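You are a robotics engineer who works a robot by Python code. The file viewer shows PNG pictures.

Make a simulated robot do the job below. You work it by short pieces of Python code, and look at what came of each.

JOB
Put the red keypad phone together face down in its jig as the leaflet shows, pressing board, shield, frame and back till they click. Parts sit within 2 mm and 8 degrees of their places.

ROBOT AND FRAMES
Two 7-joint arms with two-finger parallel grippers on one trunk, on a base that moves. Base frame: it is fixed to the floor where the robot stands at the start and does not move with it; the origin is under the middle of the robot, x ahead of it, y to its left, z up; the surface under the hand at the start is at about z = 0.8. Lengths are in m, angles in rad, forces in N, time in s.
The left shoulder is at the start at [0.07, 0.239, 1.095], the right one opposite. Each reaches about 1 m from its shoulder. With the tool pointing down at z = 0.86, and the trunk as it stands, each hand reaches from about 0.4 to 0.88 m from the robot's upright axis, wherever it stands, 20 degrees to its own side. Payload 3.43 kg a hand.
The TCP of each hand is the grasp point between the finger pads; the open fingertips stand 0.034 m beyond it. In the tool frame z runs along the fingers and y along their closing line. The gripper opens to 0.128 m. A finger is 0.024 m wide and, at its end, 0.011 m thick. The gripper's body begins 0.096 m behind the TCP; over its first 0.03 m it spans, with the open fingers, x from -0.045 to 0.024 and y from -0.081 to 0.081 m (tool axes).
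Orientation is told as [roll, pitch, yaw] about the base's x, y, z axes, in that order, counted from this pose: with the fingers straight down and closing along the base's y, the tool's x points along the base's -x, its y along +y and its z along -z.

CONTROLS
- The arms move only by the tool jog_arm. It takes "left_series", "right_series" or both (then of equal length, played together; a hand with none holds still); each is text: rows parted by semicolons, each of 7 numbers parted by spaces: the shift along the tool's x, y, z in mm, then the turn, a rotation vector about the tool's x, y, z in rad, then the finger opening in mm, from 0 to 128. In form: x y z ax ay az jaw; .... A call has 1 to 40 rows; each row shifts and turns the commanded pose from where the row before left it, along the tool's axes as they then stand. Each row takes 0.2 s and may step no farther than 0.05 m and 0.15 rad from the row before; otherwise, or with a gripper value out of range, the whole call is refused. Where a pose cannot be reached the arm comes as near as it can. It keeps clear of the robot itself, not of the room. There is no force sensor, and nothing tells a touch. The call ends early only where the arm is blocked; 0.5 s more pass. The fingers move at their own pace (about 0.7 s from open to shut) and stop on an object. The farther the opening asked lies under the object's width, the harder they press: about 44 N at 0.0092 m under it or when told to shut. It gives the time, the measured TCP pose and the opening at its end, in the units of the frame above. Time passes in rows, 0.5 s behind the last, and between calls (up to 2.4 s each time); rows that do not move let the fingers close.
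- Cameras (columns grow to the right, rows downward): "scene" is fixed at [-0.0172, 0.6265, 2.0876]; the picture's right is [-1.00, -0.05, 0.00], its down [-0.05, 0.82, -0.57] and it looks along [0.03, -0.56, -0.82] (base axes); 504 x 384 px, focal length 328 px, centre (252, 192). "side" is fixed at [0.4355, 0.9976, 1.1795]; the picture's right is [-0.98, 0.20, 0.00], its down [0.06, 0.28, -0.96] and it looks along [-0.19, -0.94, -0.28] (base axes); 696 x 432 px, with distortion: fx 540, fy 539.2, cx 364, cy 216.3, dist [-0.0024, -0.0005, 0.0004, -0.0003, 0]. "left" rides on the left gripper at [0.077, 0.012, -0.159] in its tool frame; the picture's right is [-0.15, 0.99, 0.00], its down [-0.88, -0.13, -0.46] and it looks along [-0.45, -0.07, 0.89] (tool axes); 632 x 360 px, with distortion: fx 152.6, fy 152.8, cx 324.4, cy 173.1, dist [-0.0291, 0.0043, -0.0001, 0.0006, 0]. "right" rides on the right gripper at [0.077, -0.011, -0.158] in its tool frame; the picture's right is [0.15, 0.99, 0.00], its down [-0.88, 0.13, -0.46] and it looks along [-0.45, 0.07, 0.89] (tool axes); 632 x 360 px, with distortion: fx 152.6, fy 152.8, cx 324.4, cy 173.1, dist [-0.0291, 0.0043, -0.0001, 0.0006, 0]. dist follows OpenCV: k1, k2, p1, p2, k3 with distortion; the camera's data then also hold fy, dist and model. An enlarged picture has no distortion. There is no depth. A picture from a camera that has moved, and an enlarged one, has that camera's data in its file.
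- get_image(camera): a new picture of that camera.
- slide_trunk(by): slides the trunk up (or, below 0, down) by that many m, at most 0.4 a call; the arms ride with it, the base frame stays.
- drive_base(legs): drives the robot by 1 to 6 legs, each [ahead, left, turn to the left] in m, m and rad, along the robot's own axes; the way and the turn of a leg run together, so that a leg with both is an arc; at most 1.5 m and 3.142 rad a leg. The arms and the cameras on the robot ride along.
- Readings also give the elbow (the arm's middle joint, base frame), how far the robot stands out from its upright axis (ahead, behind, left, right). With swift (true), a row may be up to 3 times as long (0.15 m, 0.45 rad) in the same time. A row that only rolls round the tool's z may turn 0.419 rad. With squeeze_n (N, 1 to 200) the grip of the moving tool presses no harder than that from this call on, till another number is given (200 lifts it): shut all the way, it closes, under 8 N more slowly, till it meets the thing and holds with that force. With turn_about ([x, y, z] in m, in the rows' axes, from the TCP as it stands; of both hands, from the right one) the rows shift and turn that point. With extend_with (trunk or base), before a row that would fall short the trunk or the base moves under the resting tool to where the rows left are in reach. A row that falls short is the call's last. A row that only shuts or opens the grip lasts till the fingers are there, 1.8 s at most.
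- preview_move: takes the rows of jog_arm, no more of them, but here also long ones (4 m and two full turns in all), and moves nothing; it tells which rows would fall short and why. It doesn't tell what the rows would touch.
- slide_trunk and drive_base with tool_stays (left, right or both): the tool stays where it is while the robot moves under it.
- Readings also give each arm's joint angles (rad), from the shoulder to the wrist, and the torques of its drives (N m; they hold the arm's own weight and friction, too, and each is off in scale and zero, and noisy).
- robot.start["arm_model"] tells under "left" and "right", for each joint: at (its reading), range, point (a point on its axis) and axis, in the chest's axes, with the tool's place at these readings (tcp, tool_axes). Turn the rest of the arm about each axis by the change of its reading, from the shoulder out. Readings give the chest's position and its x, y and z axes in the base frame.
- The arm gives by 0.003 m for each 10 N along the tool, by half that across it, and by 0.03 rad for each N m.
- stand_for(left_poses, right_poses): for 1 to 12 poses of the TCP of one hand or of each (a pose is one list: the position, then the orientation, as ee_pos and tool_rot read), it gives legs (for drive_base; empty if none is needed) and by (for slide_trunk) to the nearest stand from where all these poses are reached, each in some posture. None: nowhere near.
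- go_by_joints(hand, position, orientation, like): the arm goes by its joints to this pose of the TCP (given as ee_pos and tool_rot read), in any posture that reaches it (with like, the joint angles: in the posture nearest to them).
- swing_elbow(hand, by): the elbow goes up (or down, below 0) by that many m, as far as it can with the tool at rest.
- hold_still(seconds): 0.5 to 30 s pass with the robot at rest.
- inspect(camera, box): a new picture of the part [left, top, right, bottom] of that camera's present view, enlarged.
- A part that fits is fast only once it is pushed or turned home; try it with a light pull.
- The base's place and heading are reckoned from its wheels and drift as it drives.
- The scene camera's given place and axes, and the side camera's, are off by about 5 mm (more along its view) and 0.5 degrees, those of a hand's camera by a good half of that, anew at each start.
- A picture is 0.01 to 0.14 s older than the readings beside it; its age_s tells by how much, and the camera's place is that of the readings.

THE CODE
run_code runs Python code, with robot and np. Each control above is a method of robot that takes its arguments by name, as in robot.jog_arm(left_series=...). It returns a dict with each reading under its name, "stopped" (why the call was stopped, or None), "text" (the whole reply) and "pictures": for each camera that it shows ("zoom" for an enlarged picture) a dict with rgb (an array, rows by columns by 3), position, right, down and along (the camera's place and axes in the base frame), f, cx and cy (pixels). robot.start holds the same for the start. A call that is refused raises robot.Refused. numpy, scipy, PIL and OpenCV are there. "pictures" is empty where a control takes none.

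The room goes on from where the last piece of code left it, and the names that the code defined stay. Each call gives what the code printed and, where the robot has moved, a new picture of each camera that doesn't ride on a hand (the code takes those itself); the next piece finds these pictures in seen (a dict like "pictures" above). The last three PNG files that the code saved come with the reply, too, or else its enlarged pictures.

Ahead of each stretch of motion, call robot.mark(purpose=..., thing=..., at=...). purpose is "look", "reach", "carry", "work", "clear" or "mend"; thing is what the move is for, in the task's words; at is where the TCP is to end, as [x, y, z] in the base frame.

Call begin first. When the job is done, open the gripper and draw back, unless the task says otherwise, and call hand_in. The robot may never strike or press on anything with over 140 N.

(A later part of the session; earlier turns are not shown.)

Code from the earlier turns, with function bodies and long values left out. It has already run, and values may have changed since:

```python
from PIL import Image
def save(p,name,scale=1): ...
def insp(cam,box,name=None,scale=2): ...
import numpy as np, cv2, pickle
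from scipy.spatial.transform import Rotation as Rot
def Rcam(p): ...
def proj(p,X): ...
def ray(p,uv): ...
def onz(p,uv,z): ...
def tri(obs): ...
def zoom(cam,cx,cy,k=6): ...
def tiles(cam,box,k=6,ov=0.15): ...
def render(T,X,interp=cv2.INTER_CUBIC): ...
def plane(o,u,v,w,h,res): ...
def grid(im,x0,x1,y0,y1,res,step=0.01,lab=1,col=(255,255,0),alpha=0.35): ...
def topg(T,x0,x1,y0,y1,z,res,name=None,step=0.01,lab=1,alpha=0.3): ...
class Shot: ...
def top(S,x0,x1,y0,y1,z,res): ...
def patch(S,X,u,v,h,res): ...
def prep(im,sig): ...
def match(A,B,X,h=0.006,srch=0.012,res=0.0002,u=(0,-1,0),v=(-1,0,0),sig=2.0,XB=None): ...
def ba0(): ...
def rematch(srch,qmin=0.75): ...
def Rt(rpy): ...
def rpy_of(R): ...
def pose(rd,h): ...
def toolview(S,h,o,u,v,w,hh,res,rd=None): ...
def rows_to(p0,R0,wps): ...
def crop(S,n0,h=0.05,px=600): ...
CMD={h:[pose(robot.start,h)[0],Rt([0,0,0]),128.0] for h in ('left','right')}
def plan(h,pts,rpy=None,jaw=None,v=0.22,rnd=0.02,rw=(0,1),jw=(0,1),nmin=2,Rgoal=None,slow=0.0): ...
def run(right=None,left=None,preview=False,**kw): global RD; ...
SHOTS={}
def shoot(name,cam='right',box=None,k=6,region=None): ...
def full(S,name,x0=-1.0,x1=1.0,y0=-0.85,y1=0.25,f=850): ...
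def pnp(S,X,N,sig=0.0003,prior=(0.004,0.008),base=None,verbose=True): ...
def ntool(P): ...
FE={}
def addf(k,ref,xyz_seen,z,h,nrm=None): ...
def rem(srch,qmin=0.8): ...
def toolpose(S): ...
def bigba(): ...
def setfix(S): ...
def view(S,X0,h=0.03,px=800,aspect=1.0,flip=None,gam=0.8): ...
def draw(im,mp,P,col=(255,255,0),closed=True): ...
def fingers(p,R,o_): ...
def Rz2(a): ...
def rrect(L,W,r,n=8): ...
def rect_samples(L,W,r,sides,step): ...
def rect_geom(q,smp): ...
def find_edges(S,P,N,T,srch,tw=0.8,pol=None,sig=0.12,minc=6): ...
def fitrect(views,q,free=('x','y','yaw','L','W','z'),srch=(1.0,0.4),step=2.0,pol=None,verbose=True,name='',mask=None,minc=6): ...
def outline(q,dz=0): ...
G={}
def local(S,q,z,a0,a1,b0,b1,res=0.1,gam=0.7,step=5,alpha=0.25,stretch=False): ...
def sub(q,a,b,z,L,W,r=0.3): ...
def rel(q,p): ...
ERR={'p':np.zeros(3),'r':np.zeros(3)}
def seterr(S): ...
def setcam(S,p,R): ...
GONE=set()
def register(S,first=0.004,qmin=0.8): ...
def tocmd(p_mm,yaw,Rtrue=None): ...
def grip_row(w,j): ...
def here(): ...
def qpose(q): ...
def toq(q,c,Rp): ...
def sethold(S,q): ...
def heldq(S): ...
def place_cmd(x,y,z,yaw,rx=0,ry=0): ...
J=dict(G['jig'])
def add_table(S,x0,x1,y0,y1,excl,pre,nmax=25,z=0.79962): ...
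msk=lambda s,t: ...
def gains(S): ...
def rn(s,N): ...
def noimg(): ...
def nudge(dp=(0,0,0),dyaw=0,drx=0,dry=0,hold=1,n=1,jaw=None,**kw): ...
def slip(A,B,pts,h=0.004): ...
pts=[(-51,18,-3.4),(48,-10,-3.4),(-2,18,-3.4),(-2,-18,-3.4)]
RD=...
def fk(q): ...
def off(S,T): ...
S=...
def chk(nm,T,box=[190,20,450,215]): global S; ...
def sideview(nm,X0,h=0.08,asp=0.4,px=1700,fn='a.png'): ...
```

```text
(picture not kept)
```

```python
r=nudge((0,0.5,-3.0),n=3,hold=1); e=chk('h11',J)
jq=fitrect([(S,'FBLR')],J,free=('x','y','yaw'),mask=lambda s,t:s in 'FB' or (t>24 if s=='L' else t<-24),srch=(0.8,0.4),name='jig',pol=(-1,0,-1))
print(slip(SHOTS['h_hov'],S,pts)); sideview('sd',[0.549,-0.314,0.815]);
```

```text
t=25.1 n=4 cmd [ 551.83 -314.11  841.44] read-cmd [-0.73  0.71  3.86] rot [2.7 0.3 1.5] open 51.0 stopped None
h11 n 22 median 0.063 bad ['gr']
h11 tool [ 550.69 -313.63  844.56] rpy deg [-0.2  -0.16  1.  ] err [-1.14  0.48  3.12] [ 4.2 -0.4  0.9]
   cmd rpy [-0.441 -0.128  0.947] [1.648, 0.977, -1.702, 1.976, -1.566, 1.494, -2.162]
   offset a 0.58 b 0.16 z 818.83 yaw 0.22 tilt -0.46 0.15
jig x=549.61 y=-313.98 yaw=0.67 L=150.00 W=84.00 z=813.80 r=6.00  | h11 F36:-0.05 B36:-0.03 L22:-0.03 R22:-0.02
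[[-0.05, 0.03, 0.94], [-0.02, 0.07, 0.96], [-0.08, -0.03, 0.97], [-0.08, -0.02, 0.97]]
at 25 s; pictures: scene, side, a.png
```

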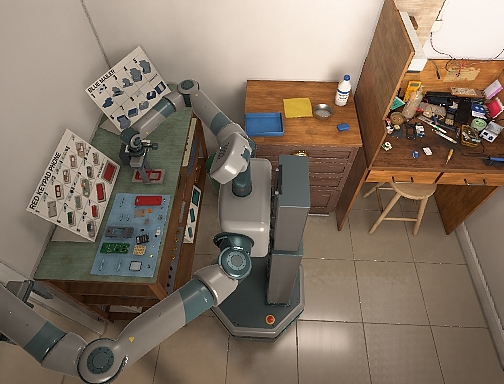

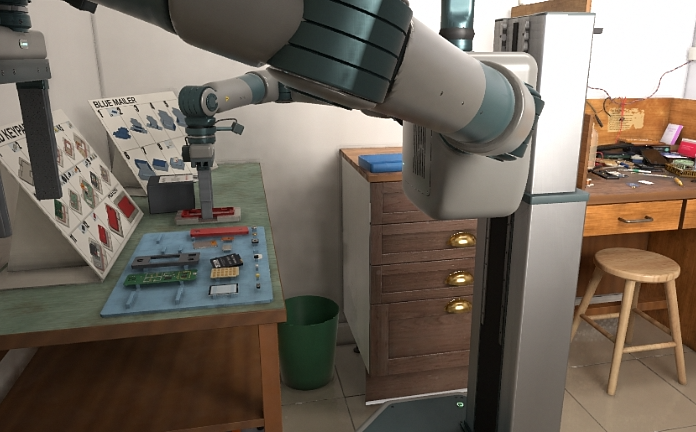

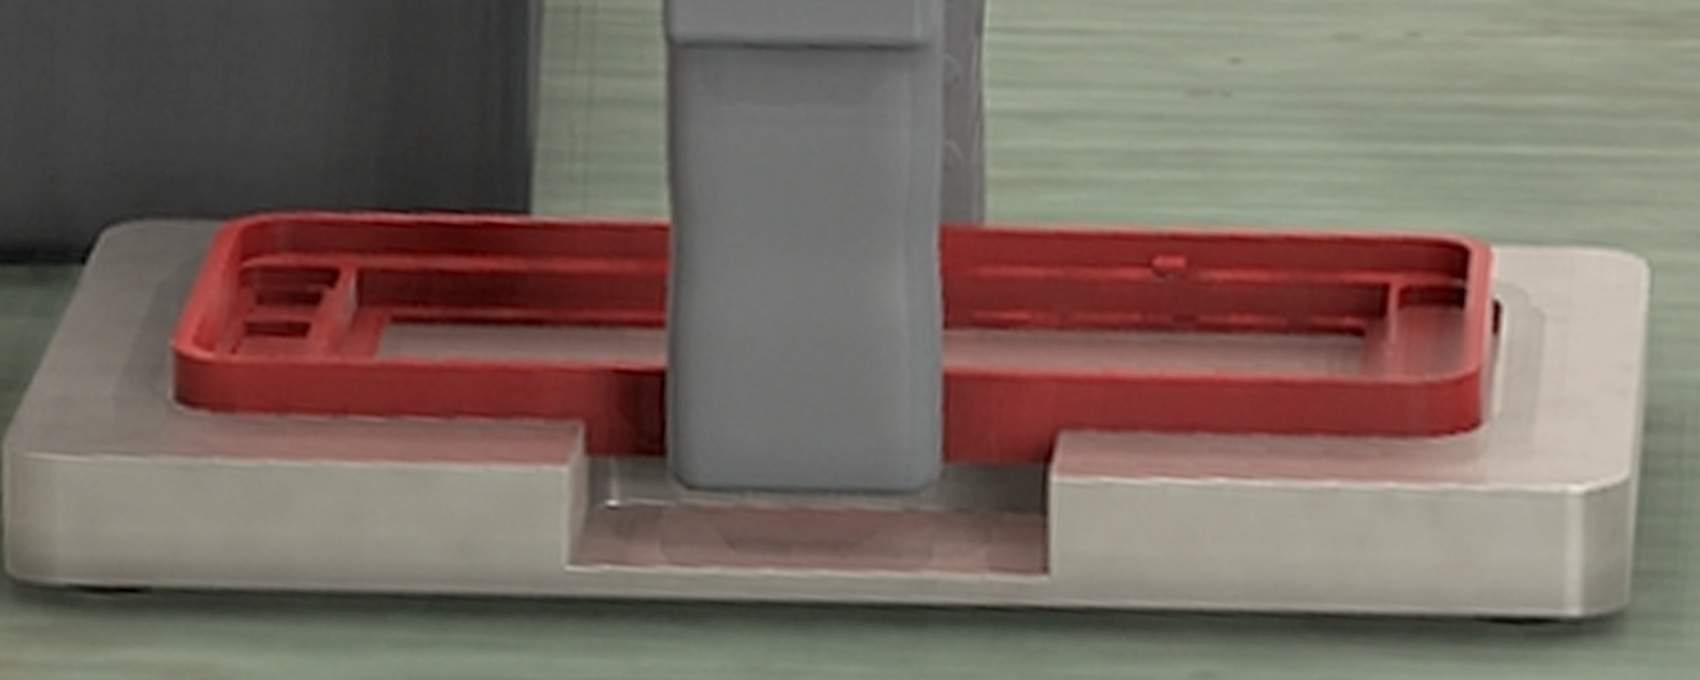

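```python
def tri_feat(ref,seen,z,h,views,u=(0,-1,0),v=(-1,0,0),srch=0.004):
    A=SHOTS[ref]; n=A.n(np.array(seen)/1000); X=A.onz(n,z/1000)
    for it in range(2):
        O=[(A,n)]
        for nm in views:
            Y,qq=match(A,SHOTS[nm],X,h/1000,srch if it==0 else 0.001,0.00015,u,v)
            if Y is not None and qq>0.7: O.append((SHOTS[nm],SHOTS[nm].n(Y)))
        M=np.zeros((3,3)); b=np.zeros(3)
        for S_,nn in O: d=S_.ray(nn); m=np.eye(3)-np.outer(d,d); M+=m; b+=m@S_.t
        if len(O)>1: X=np.linalg.solve(M,b)
    return X*1000,len(O)
u_=np.array([0.27,-0.9,0.34]); v_=np.array([-0.96,-0.28,0])
BP=[]
for seen,z in (((508,43),811),((516,28),815),((498,29),814),((487,36),811),((491,22),816),((479,35),811),((484,19),816),((467.5,32),811)):
    X,n=tri_feat('v2',(seen[0],seen[1]-1,812),z+1,3,['v1','v3','left0','h_grip','side1'],u_,v_); print(np.round(X,2),n); BP.append(X)
BP=np.array(BP); cb=BP.mean(0); nb=np.linalg.svd(BP-cb)[2][-1]; nb*=np.sign(nb[2]); print(cb,nb,np.degrees(np.arccos(nb[2])),(BP-cb)@nb)
ex=np.array([np.cos(np.radians(16)),np.sin(np.radians(16)),0]); ex-=nb*(nb@ex); ex/=np.linalg.norm(ex); ey=np.cross(nb,ex)
ims=[]
for nm in ('v2','v3','left0'):
    im=SHOTS[nm].render(plane((cb+ex*35+ey*25)/1000,-ey,-ex,0.05,0.07,0.0001)); ims.append(grid((255*(im/255.)**0.6).astype(np.uint8),-0.035,0.035,-0.025,0.025,0.0001,0.005,alpha=0.15))
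Image.fromarray(np.hstack(ims)).save('a.png')
```

```text
[507.9   41.94 812.43] 6
[515.54  26.88 817.12] 6
[497.81  27.83 816.69] 6
[487.01  34.85 814.52] 6
[490.87  20.98 818.82] 6
[479.57  33.82 814.92] 5
[484.1   18.09 819.85] 5
[467.62  30.75 815.63] 4
[491.3016  29.3926 816.2469] [-0.004   0.2976  0.9547] 17.316054825674684 [ 0.0282 -0.013  -0.0717 -0.0077 -0.0442  0.0989  0.1001 -0.0905]
at 25 s; pictures: a.png
```

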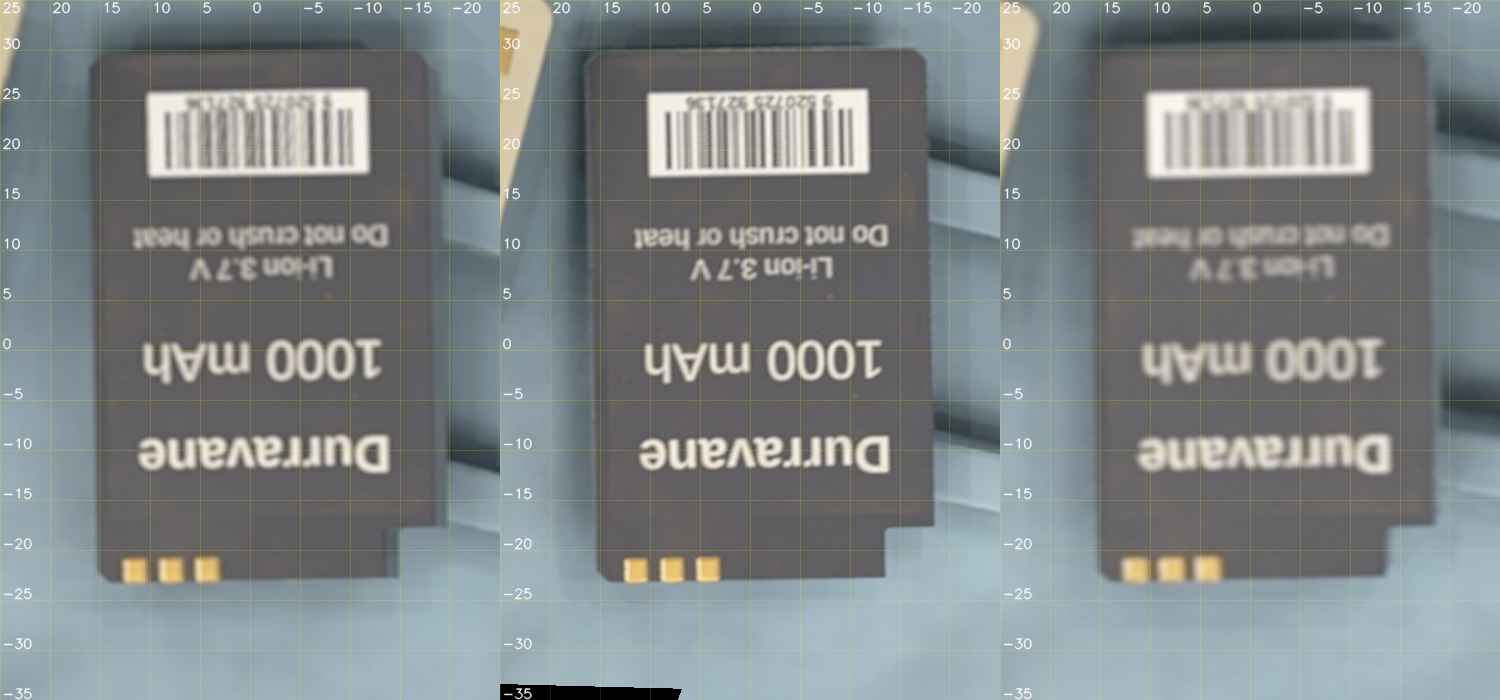

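```python
HQ=toq(dict(L=122,W=52,r=7),*qpose(heldq(SHOTS['h11']))); HQ.update(rx=0,ry=0); print(HQ)
def release(j,**kw):
    return run(right=[(CMD['right'][0],CMD['right'][1],j)],**kw)
def travel(p,R,jaw=None,zt=0.882,rnd=0.016,jw=(0.15,0.8),rw=(0.1,0.85),via=None,hold=1,v=0.22):
    p0=CMD['right'][0]
    w=plan('right',[[p0[0],p0[1],zt]]+(via or [])+[[p[0],p[1],zt],p],Rgoal=R,jaw=jaw,rnd=rnd,rw=rw,jw=jw,slow=0.3,v=v)
    return w+[w[-1]]*hold
def guess(p,r): ERR['p']=np.array(p)/1000; ERR['r']=np.array(r)/1000
robot.mark(purpose='clear',thing='front housing',at=[0.551,-0.314,0.88])
release(62)
robot.mark(purpose='reach',thing='keypad',at=[0.4962,0.0784,0.847])
guess([-1.4,0.55,1.2],[0,0,0])
p,R=tocmd([496.2,78.35,854],0.5)
r=run(right=travel(p,R,jaw=47))
S=shoot('k_hov',box=[190,10,450,215]); register(S); full(S,'a.png',-0.9,0.9,-1.1,0.3,750)
sideview('sd',[0.549,-0.314,0.815],fn='b.png');
```

```text
{'L': 122, 'W': 52, 'r': 7, 'x': np.float64(550.1172393741305), 'y': np.float64(-313.7961850061136), 'z': np.float64(818.8306497130449), 'rx': 0, 'ry': 0, 'yaw': np.float64(0.8774254623868807)}
t=25.7 n=1 cmd [ 551.83 -314.11  841.44] read-cmd [-1.43  0.51  2.36] rot [2.7 0.3 1.5] open 62.2 stopped None
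t=29.7 n=15 cmd [497.6  77.8 852.8] read-cmd [-0.6 -0.6  0.5] rot [-3.   3.   7.3] open 47.3 stopped None
k_hov n 23 median 0.038 bad []
k_hov tool [497.18  78.19 854.47] rpy deg [-0.14 -0.09  0.82] err [-0.42  0.39  1.67] [-2.5 -1.6  5.7]
at 30 s; pictures: scene, side, a.png, b.png
```

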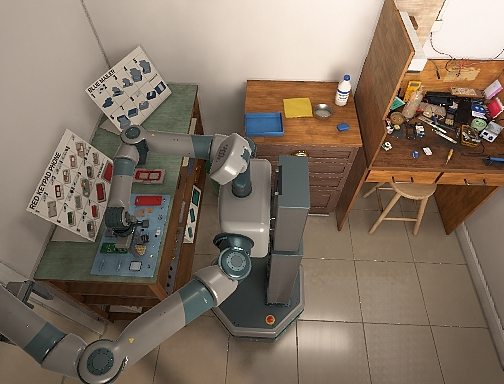

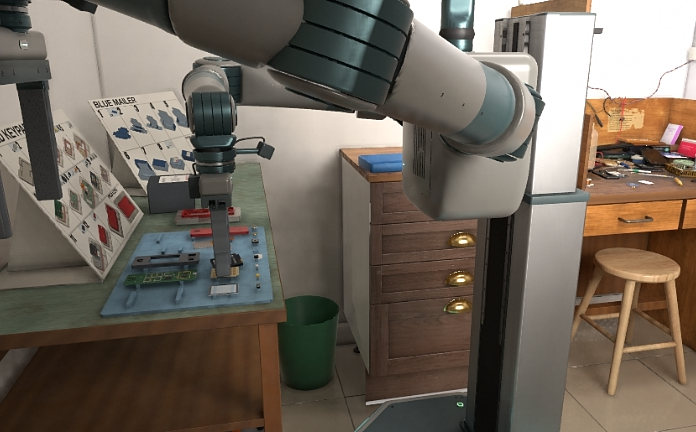

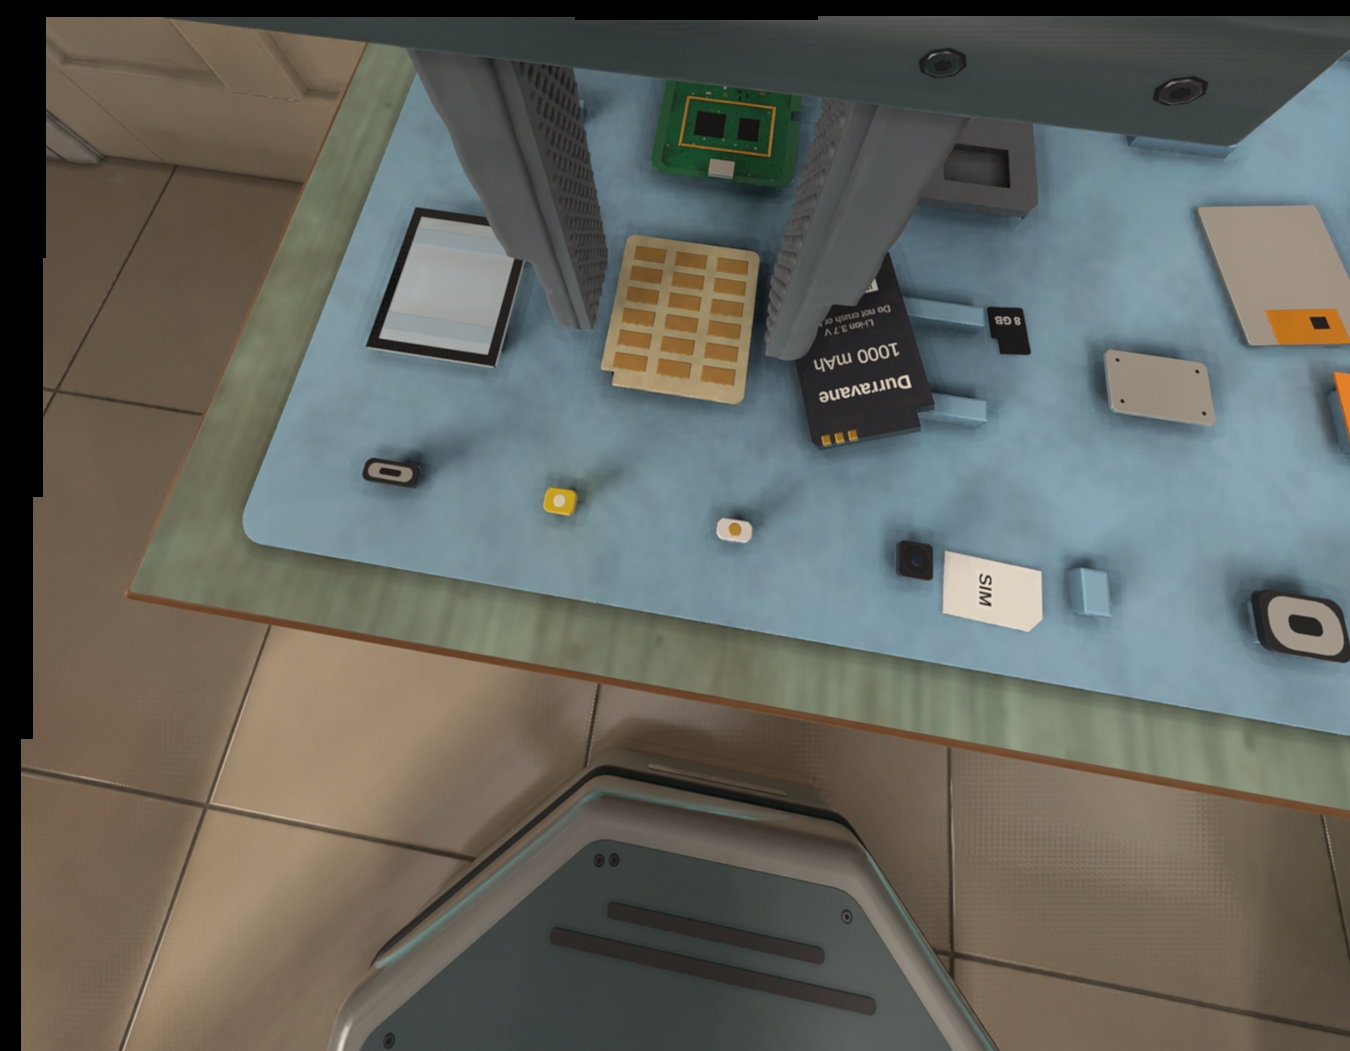

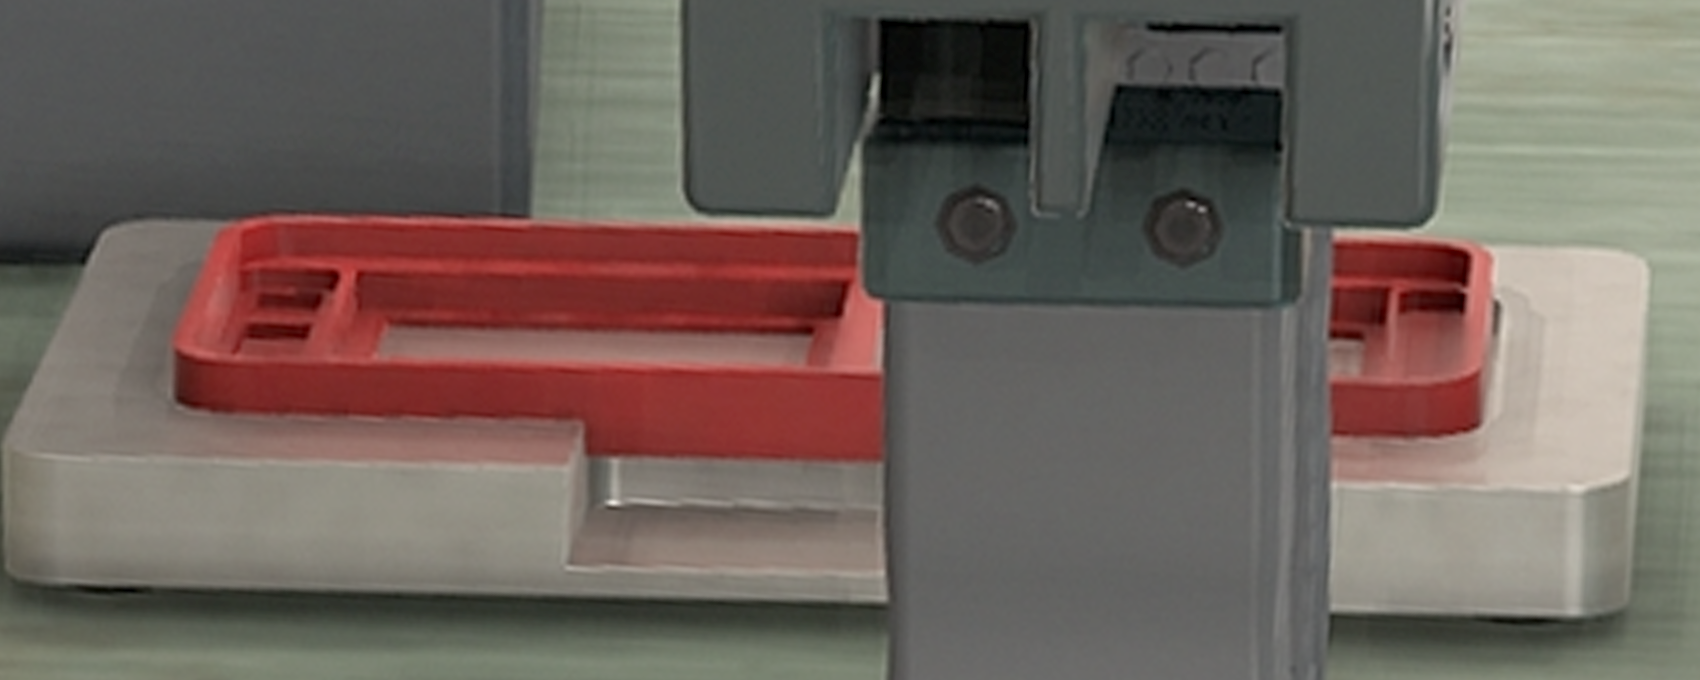

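```python
def descend_grip(dp,sq,dyaw=0,n=3,drx=0,dry=0):
    p,R,j=CMD['right']; w=[]
    for a in (0.5-0.5*np.cos(np.pi*np.arange(1,n+1)/n)):
        b=min(1,a*1.5); w.append((p+np.array([dp[0]*b,dp[1]*b,dp[2]*a])/1000,Rot.from_rotvec(np.radians([drx,dry,dyaw])*b).as_matrix()@R,j))
    return run(right=w+[w[-1]]+grip_row(w,0),squeeze_n=sq)
def moved(S,keys,q,z=None):
    """pose of a part in shot S from its marks, given its pose q when the marks were taken"""
    A=[];B=[]
    for k in keys:
        e=FE[k]; Y,qq=match(SHOTS[e['ref']],S,e['X'],e['h'],0.0025,0.000125)
        if Y is not None and qq>0.8: A.append(e['X'][:2]); B.append(Y[:2])
    A=np.array(A)*1000;B=np.array(B)*1000; a=A-A.mean(0); b=B-B.mean(0)
    th=np.arctan2((a[:,0]*b[:,1]-a[:,1]*b[:,0]).sum(),(a*b).sum()) if len(A)>1 else 0
    c=Rz2(th)[:2,:2]@(np.array([q['x'],q['y']])-A.mean(0))+B.mean(0)
    sc=np.sqrt((b*b).sum()/(a*a).sum()) if len(A)>1 else 1
    print('moved',len(A),np.round(c-[q['x'],q['y']],2),'deg %.2f'%np.degrees(th),'scale %.4f'%sc); return dict(q,x=c[0],y=c[1],yaw=q['yaw']+np.degrees(th))
G['key']=fitrect([('v3','FBR'),('left0','FBR'),('v2','FBL'),('v1','FL'),('k_hov','FLR')],G['key'],name='keypad',srch=(0.5,))
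for nm,k in (('ear',dict(x=439.65,y=147.8,L=6,W=14.4,r=2,z=814.3)),('tor',dict(x=440.1,y=102.0,L=6,W=7.6,r=1.4,z=814.2)),('mic',dict(x=440.5,y=56,L=5,W=8.6,r=1.6,z=814.2))):
    pass
r=descend_grip((-1,0,-8),6)
GONE|={'k1','k2','k3','k4','k5'}
S=shoot('k_grip',box=[190,10,450,215]); register(S,0.003)
q=moved(S,['k1','k2','k3','k4','k5'],G['key']); sethold(S,q)
q2=fitrect([(S,'FB')],q,free=('x',),srch=(0.5,),name='check')
im,mp,inv=view(S,[0.496,0.078,0.814],0.04,1000,1.0); draw(im,mp,outline(dict(q,r=2.5))); Image.fromarray(im).save('a.png')
sideview('sd',[0.496,0.078,0.814],0.035,0.5,1200,'b.png');
```

```text
keypad x=496.23 y=78.33 yaw=0.53 L=47.05 W=41.07 z=814.17 r=5.00  | v3 F16:+0.02 B16:-0.01 R19:+0.00 | left0 F16:+0.08 B16:+0.03 R19:+0.04 | v2 F16:-0.02 B16:-0.01 L19:+0.00 | v1 F16:-0.06 L19:+0.02 | k_hov F16:+0.03 L19:-0.01 R19:-0.02
t=31.8 n=5 cmd [496.6  77.8 844.8] read-cmd [-1.   2.2  1.4] rot [-5.   2.9  5.3] open 40.3 stopped None
k_grip n 16 median 0.068 bad []
k_grip tool [495.96  78.66 846.62] rpy deg [-0.27  0.04  0.73] err [-0.64  0.86  1.82] [-4.8  0.6  4.1]
moved 5 [0.12 0.16] deg 0.15 scale 1.0025
in hand [-0.41 -0.01 32.45] [ 0.27 -0.04 -0.06]
check x=496.02 y=78.49 yaw=0.67 L=47.05 W=41.07 z=814.17 r=5.00  | k_grip F16:+0.31 B16:+0.03
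at 32 s; pictures: scene, side, a.png, b.png
```

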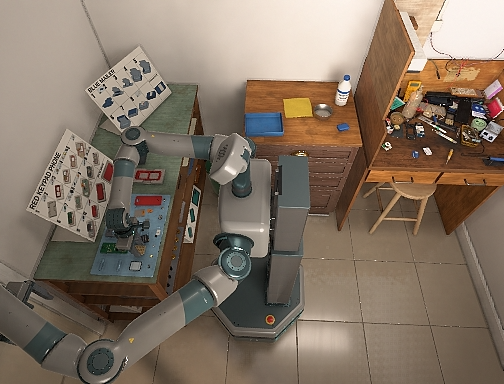

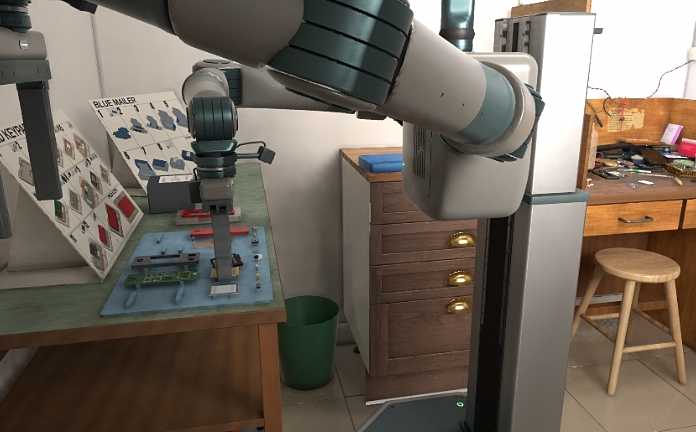

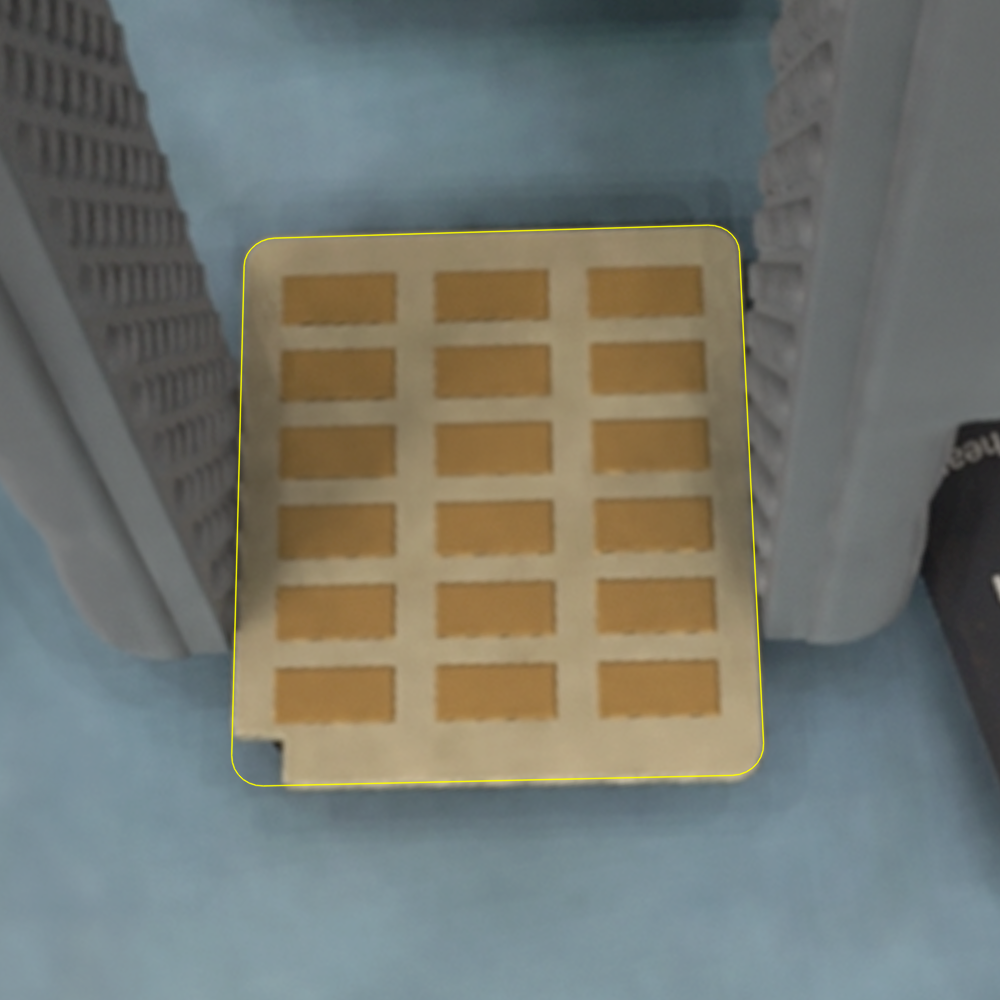

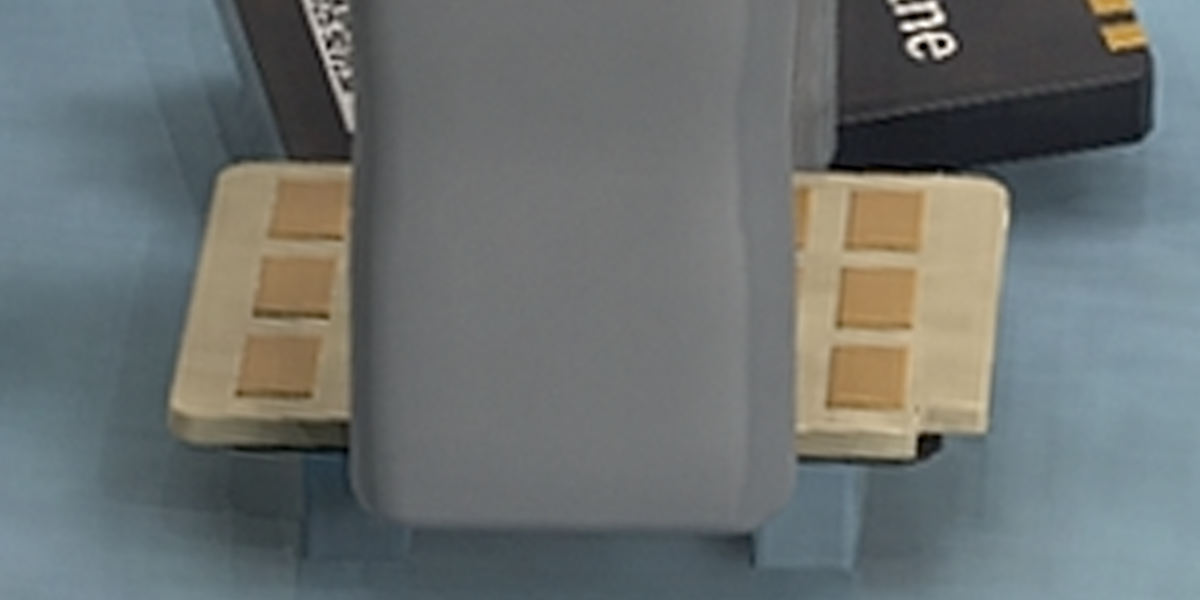

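```python
def housing(S,Hq,free=('x','y','yaw'),mask=None,verbose=True):
    """rim: outer F, L, R edges and the inner B edge, which are the clean ones from behind"""
    a=fitrect([(S,'FLR')],dict(Hq,L=122.07,W=52.1,r=7),free=free,srch=(0.8,0.4),pol=(-1,1,1),name='housing',mask=mask,verbose=verbose)
    b=fitrect([(S,'B')],dict(a,L=117.9,W=47.9,r=5),free=('x',),srch=(0.7,0.4),pol=(1,0,0),name='  inner B',verbose=False,minc=3)
    if verbose: print('   x from the inner back edge %.2f'%b['x'])
    return dict(a,L=122,W=52),b['x']
T=sub(HQ,-27.6,0,822.5,47.3,41.2,2)
robot.mark(purpose='carry',thing='keypad',at=[T['x']/1000,T['y']/1000,0.853])
guess([-1.3,0.7,2.2],[4,-1.5,1])
p,R=place_cmd(T['x'],T['y'],822.5,T['yaw'])
r=run(right=travel(p,R))
S=shoot('k_h1',box=[190,20,450,215]); register(S); print(slip(SHOTS['k_grip'],S,[(14,7,0),(14,-7,0),(-13,7,0),(-13,-7,0)]))
h1,xb=housing(S,HQ); e=off(S,T)
im,mp,inv=view(S,[0.545,-0.314,0.818],0.045,900,1.6); draw(im,mp,outline(h1)); draw(im,mp,outline(heldq(S)),(0,255,255)); Image.fromarray(im).save('a.png')
sideview('sd',[0.549,-0.314,0.815],fn='b.png');
```

```text
t=35.8 n=15 cmd [ 523.43 -314.76  852.74] read-cmd [-2.43  1.06  1.26] rot [-0.3  0.8 -3.4] open 40.3 stopped None
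k_h1 n 26 median 0.061 bad []
k_h1 tool [ 521.79 -313.45  854.95] rpy deg [-0.4   0.    0.76] err [-1.64  1.31  2.21] [ 1.8 -2.1 -2.1]
[[-0.02, -0.05, 0.99], [-0.06, -0.02, 0.99], [-0.06, -0.04, 0.99], [-0.07, -0.03, 0.98]]
housing L=122.07 W=52.10 r=7.00 x=550.12 y=-313.88 z=818.83 rx=0.00 ry=0.00 yaw=0.81  | k_h1 L40:+0.01 R27:+0.05
   x from the inner back edge 549.99
   offset a -0.31 b 0.54 z 822.51 yaw -0.18 tilt -0.13 -0.03
at 36 s; pictures: scene, side, a.png, b.png
```

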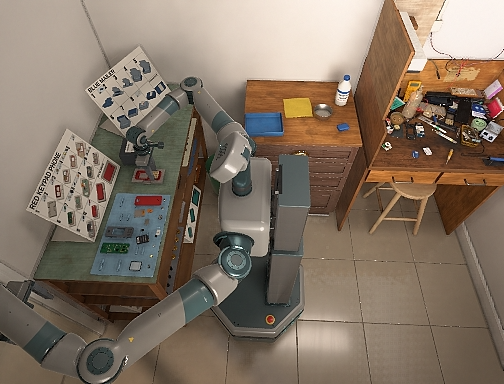

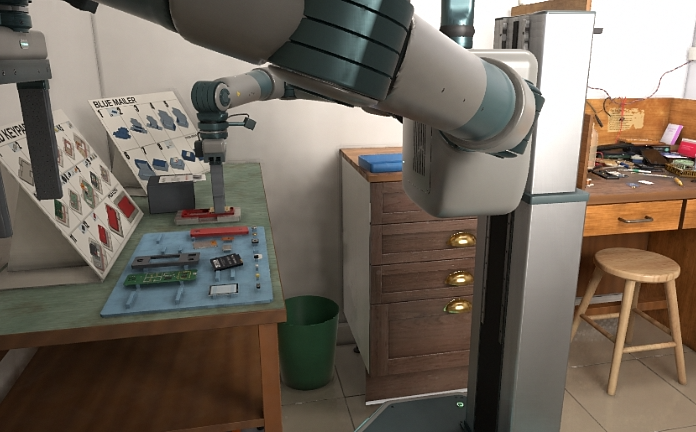

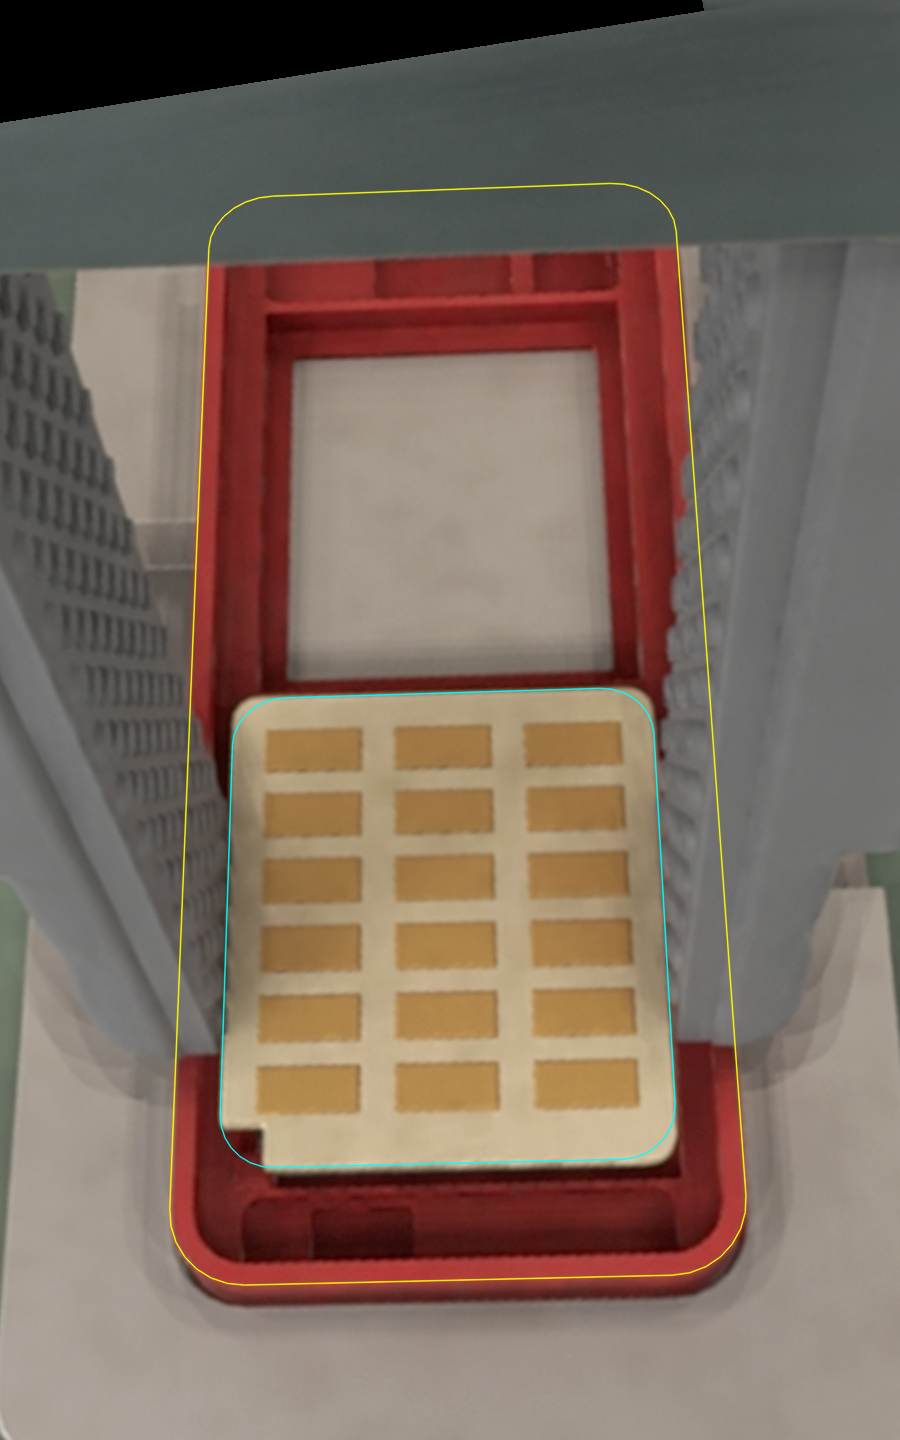

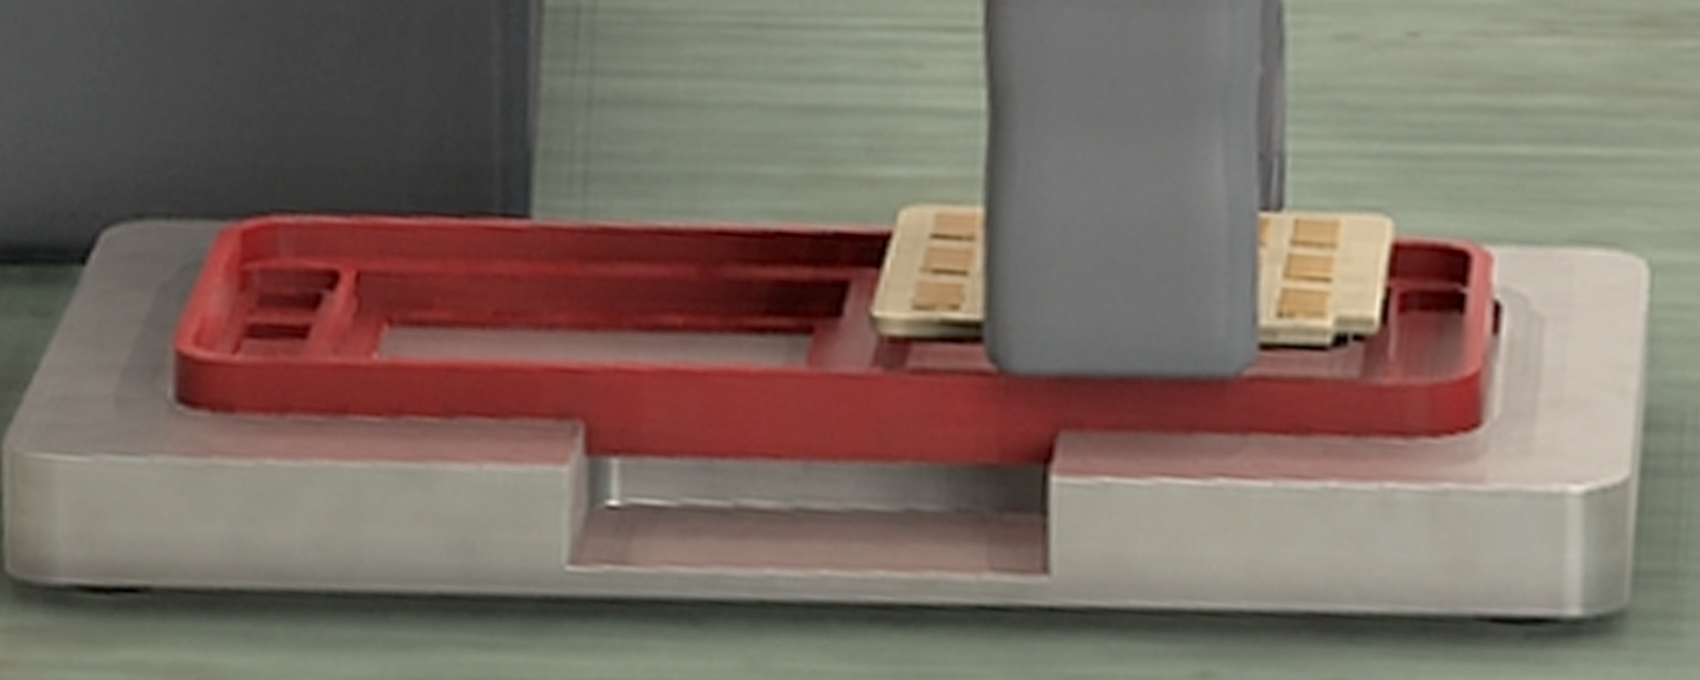

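```python
HQ.update(x=550.02,y=-313.88,yaw=0.81,z=818.7)
T=sub(HQ,-27.6,0,822.5,47.3,41.2,2); off(S,T)
r=nudge((0,0,-1),drx=-0.5,dry=-0.2,hold=2); e=chk('k_h2',T); noimg()
```

```text
offset a -0.21 b 0.59 z 822.51 yaw -0.11 tilt -0.13 -0.03
t=36.4 n=3 cmd [ 523.43 -314.76  851.74] read-cmd [-2.13  1.06  2.36] rot [-1.5  5.1 -4.4] open 40.3 stopped None
k_h2 n 26 median 0.053 bad []
k_h2 tool [ 521.78 -313.59  854.17] rpy deg [-0.88  0.01  0.76] err [-1.65  1.17  2.43] [ 2.1  1.4 -2.2]
   cmd rpy [-1.005 -0.067  0.88 ] [1.665, 1.012, -1.707, 2.07, -1.564, 1.511, -2.1]
   offset a -0.24 b 0.18 z 821.73 yaw -0.11 tilt -0.61 -0.02
at 36 s; pictures: scene, side, _.png
```

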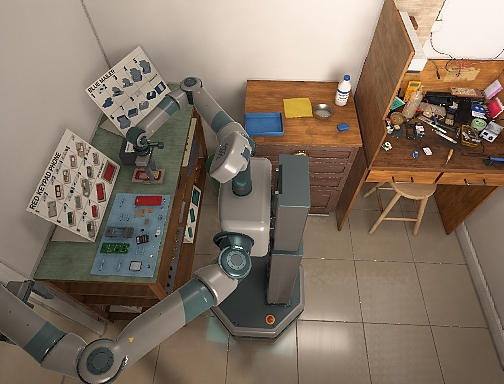

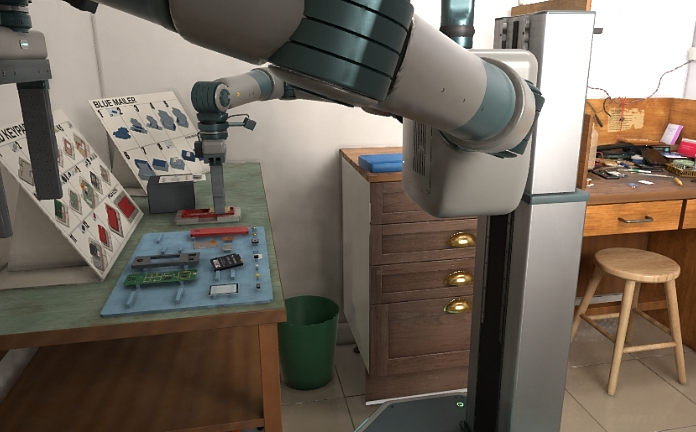

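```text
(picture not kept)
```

```python
r=nudge((0,0,-1),dry=-0.33,hold=2); e=chk('k_h3',T); h1,xb=housing(S,HQ); noimg()
```

```text
t=37.3 n=3 cmd [ 523.43 -314.76  850.74] read-cmd [-2.23  1.06  3.16] rot [ 2.6  1.  -3.3] open 40.3 stopped None
k_h3 n 26 median 0.052 bad []
k_h3 tool [ 521.61 -313.55  854.02] rpy deg [-0.84 -0.42  0.74] err [-1.82  1.21  3.28] [ 3.  -0.4 -2.4]
   cmd rpy [-1.01  -0.397  0.88 ] [1.663, 1.016, -1.707, 2.075, -1.571, 1.506, -2.096]
   offset a -0.16 b 0.25 z 821.58 yaw -0.13 tilt -0.56 -0.46
housing L=122.07 W=52.10 r=7.00 x=550.02 y=-313.84 z=818.70 rx=0.00 ry=0.00 yaw=0.82  | k_h3 L43:+0.01 R29:+0.01
   x from the inner back edge 550.04
at 37 s; pictures: scene, side, _.png
```

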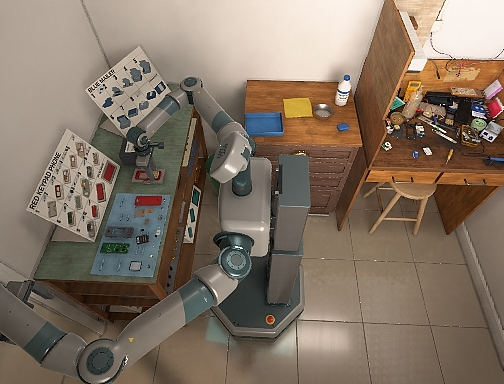

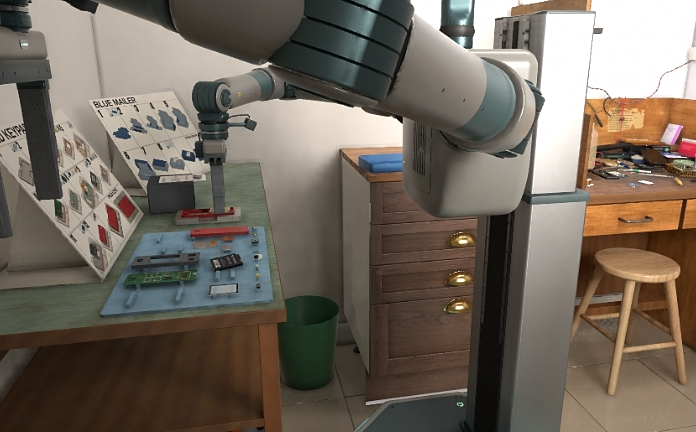

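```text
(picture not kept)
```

```python
def force(a,b):
    q=np.array(b['right_joint angles']); Jn=fk(q)[2]; dt=np.array(b['right_joint torques'])-a['right_joint torques']
    w=1/np.array([0.3,0.3,0.2,0.2,0.05,0.05,0.05]); return np.round(-np.linalg.lstsq(Jn[:3].T*w[:,None],dt*w,rcond=None)[0],1)
for nm in ('h_hov72','h8','h9','h10','h11','k_h1','k_h2','k_h3'): print(nm,SHOTS[nm].rd['right_joint torques'],force(SHOTS['h8' if nm[0]=='h' else 'k_h1'].rd,SHOTS[nm].rd))
Sd,im,mp,inv=sideview('sd',[0.522,-0.29,0.818],0.03,0.5,1400,'a.png')
p,R=toolpose(SHOTS['k_h3'])
for P in fingers(p,R,0.0403+0.0014): draw(im,mp,P,closed=False)
draw(im,mp,outline(HQ),(0,255,255)); Image.fromarray(im).save('a.png')
im,mp,inv=view(SHOTS['k_h3'],[0.512,-0.314,0.818],0.04,1400,0.6); Image.fromarray(im).save('b.png')
```

```text
h_hov72 [21.24, -0.84, 9.62, -0.09, -0.01, 0.03, 0.01] [-0.2 -0.6  1. ]
h8 [21.89, 0.2, 9.73, -0.38, 0.0, 0.13, -0.04] [-0. -0. -0.]
h9 [21.04, -0.78, 9.39, -0.44, -0.04, 0.13, -0.01] [-0.2 -0.1  1.4]
h10 [21.68, -0.51, 9.47, -0.08, -0.06, 0.03, 0.01] [-0.4 -0.4  0.9]
h11 [21.06, 0.13, 9.34, 0.14, -0.1, -0.15, 0.04] [-0.8 -0.8  2.1]
k_h1 [20.29, -0.83, 9.34, 0.29, 0.01, 0.06, 0.04] [-0. -0. -0.]
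k_h2 [21.12, -0.69, 9.03, 0.12, 0.01, 0.14, 0.03] [ 0.1  0.4 -0.5]
k_h3 [19.15, -0.33, 8.36, -0.17, 0.04, -0.02, -0.06] [-0.2 -0.1  2.9]
at 37 s; pictures: a.png, b.png
```

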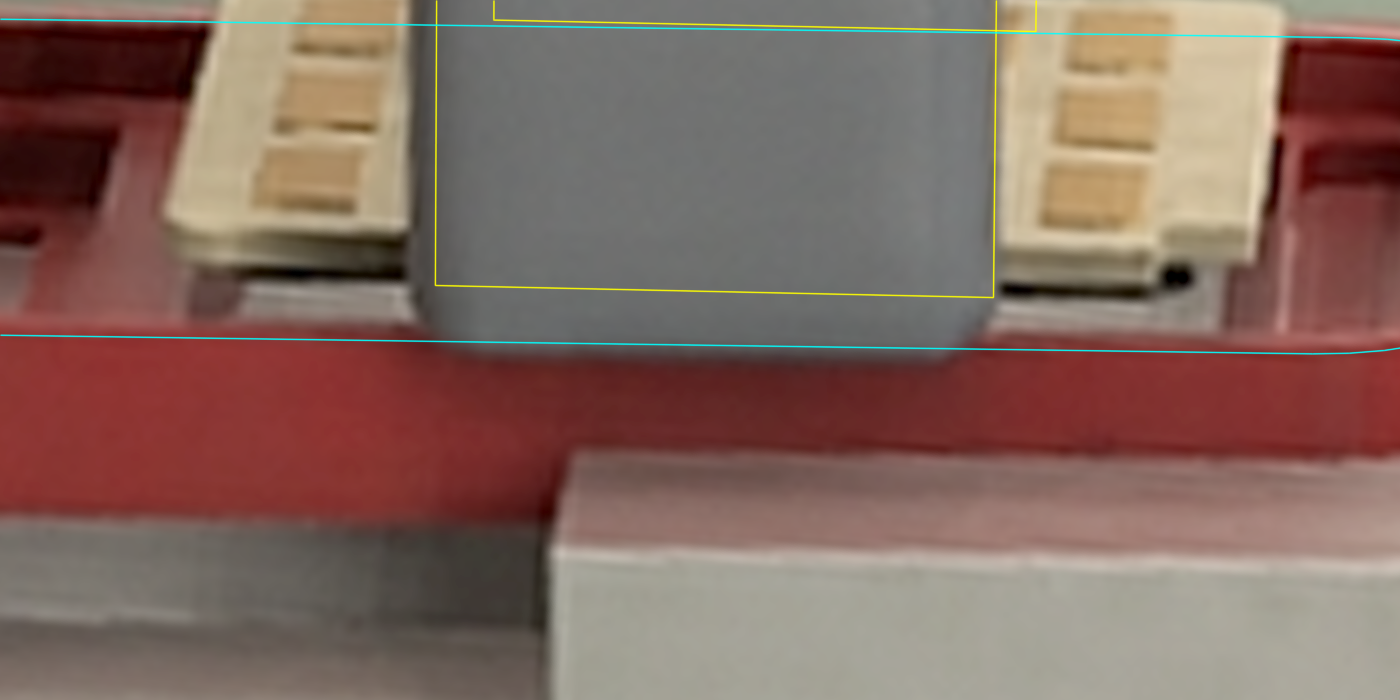

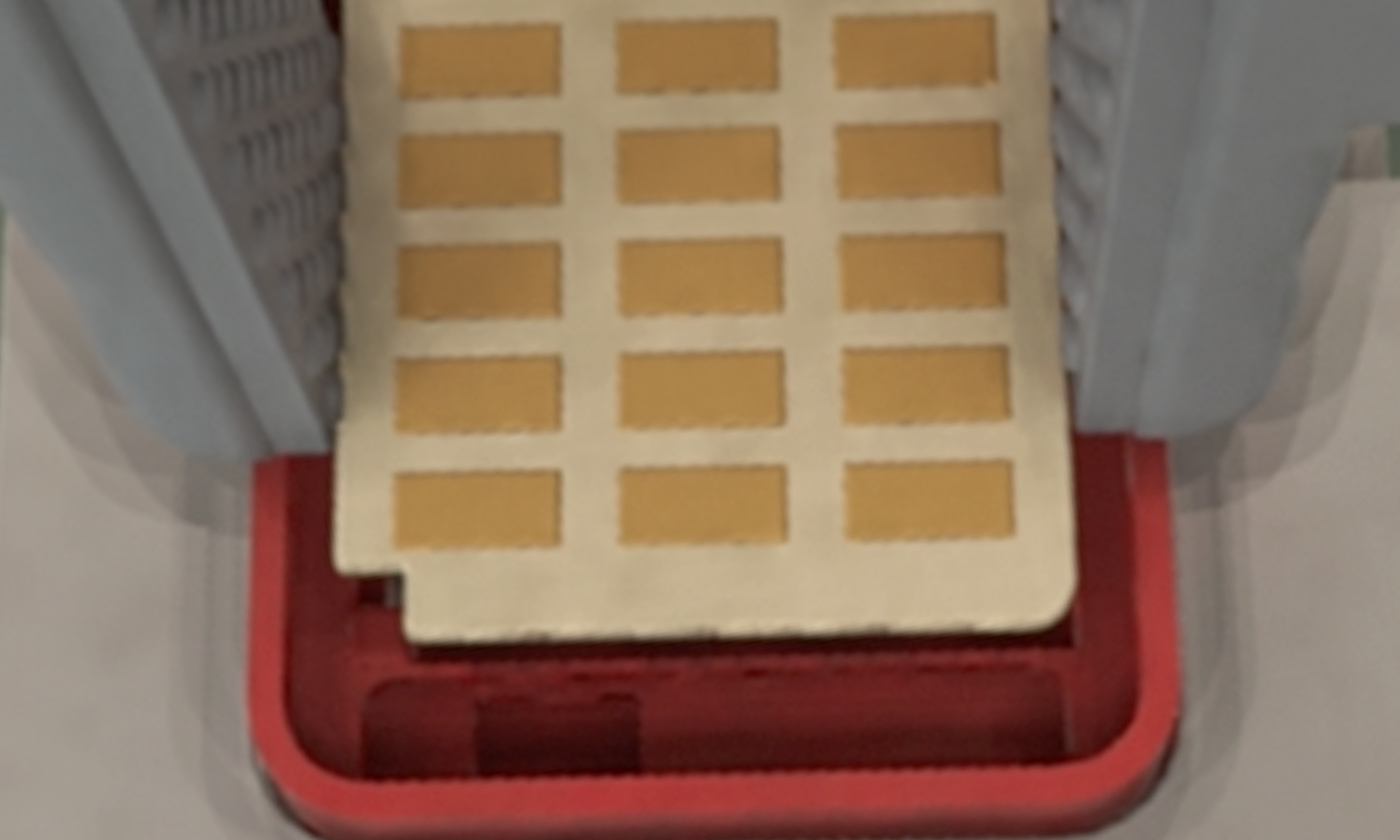

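```python
HQ.update(x=549.97,y=-313.86,z=819.0); T=sub(HQ,-27.6,0,822.5,47.3,41.2,2)
r=nudge((0,0,1),hold=2); e=chk('k_h4',T); print(force(SHOTS['k_h1'].rd,RD))
if abs(e[0])<0.27 and abs(e[1])<0.27:
    release(48)
    S=shoot('k_rel',box=[190,20,450,215]); register(S,0.002)
    im,mp,inv=view(S,[0.522,-0.314,0.815],0.04,1000,1.0); Image.fromarray(im).save('a.png')
    sideview('sd',[0.549,-0.314,0.815],fn='b.png')
else: noimg()
```

```text
t=38.2 n=3 cmd [ 523.43 -314.76  851.74] read-cmd [-1.83  1.16  2.36] rot [ 0.6  2.9 -3.4] open 40.3 stopped None
k_h4 n 26 median 0.054 bad []
k_h4 tool [ 522.35 -313.46  854.12] rpy deg [-0.87 -0.34  0.77] err [-1.08  1.3   2.37] [ 2.4  1.1 -1.9]
   cmd rpy [-1.01  -0.397  0.88 ] [1.663, 1.012, -1.707, 2.073, -1.569, 1.508, -2.098]
   offset a 0.59 b 0.29 z 821.68 yaw -0.10 tilt -0.60 -0.37
[-0.2  0.1 -0.3]
at 38 s; pictures: scene, side, _.png
```

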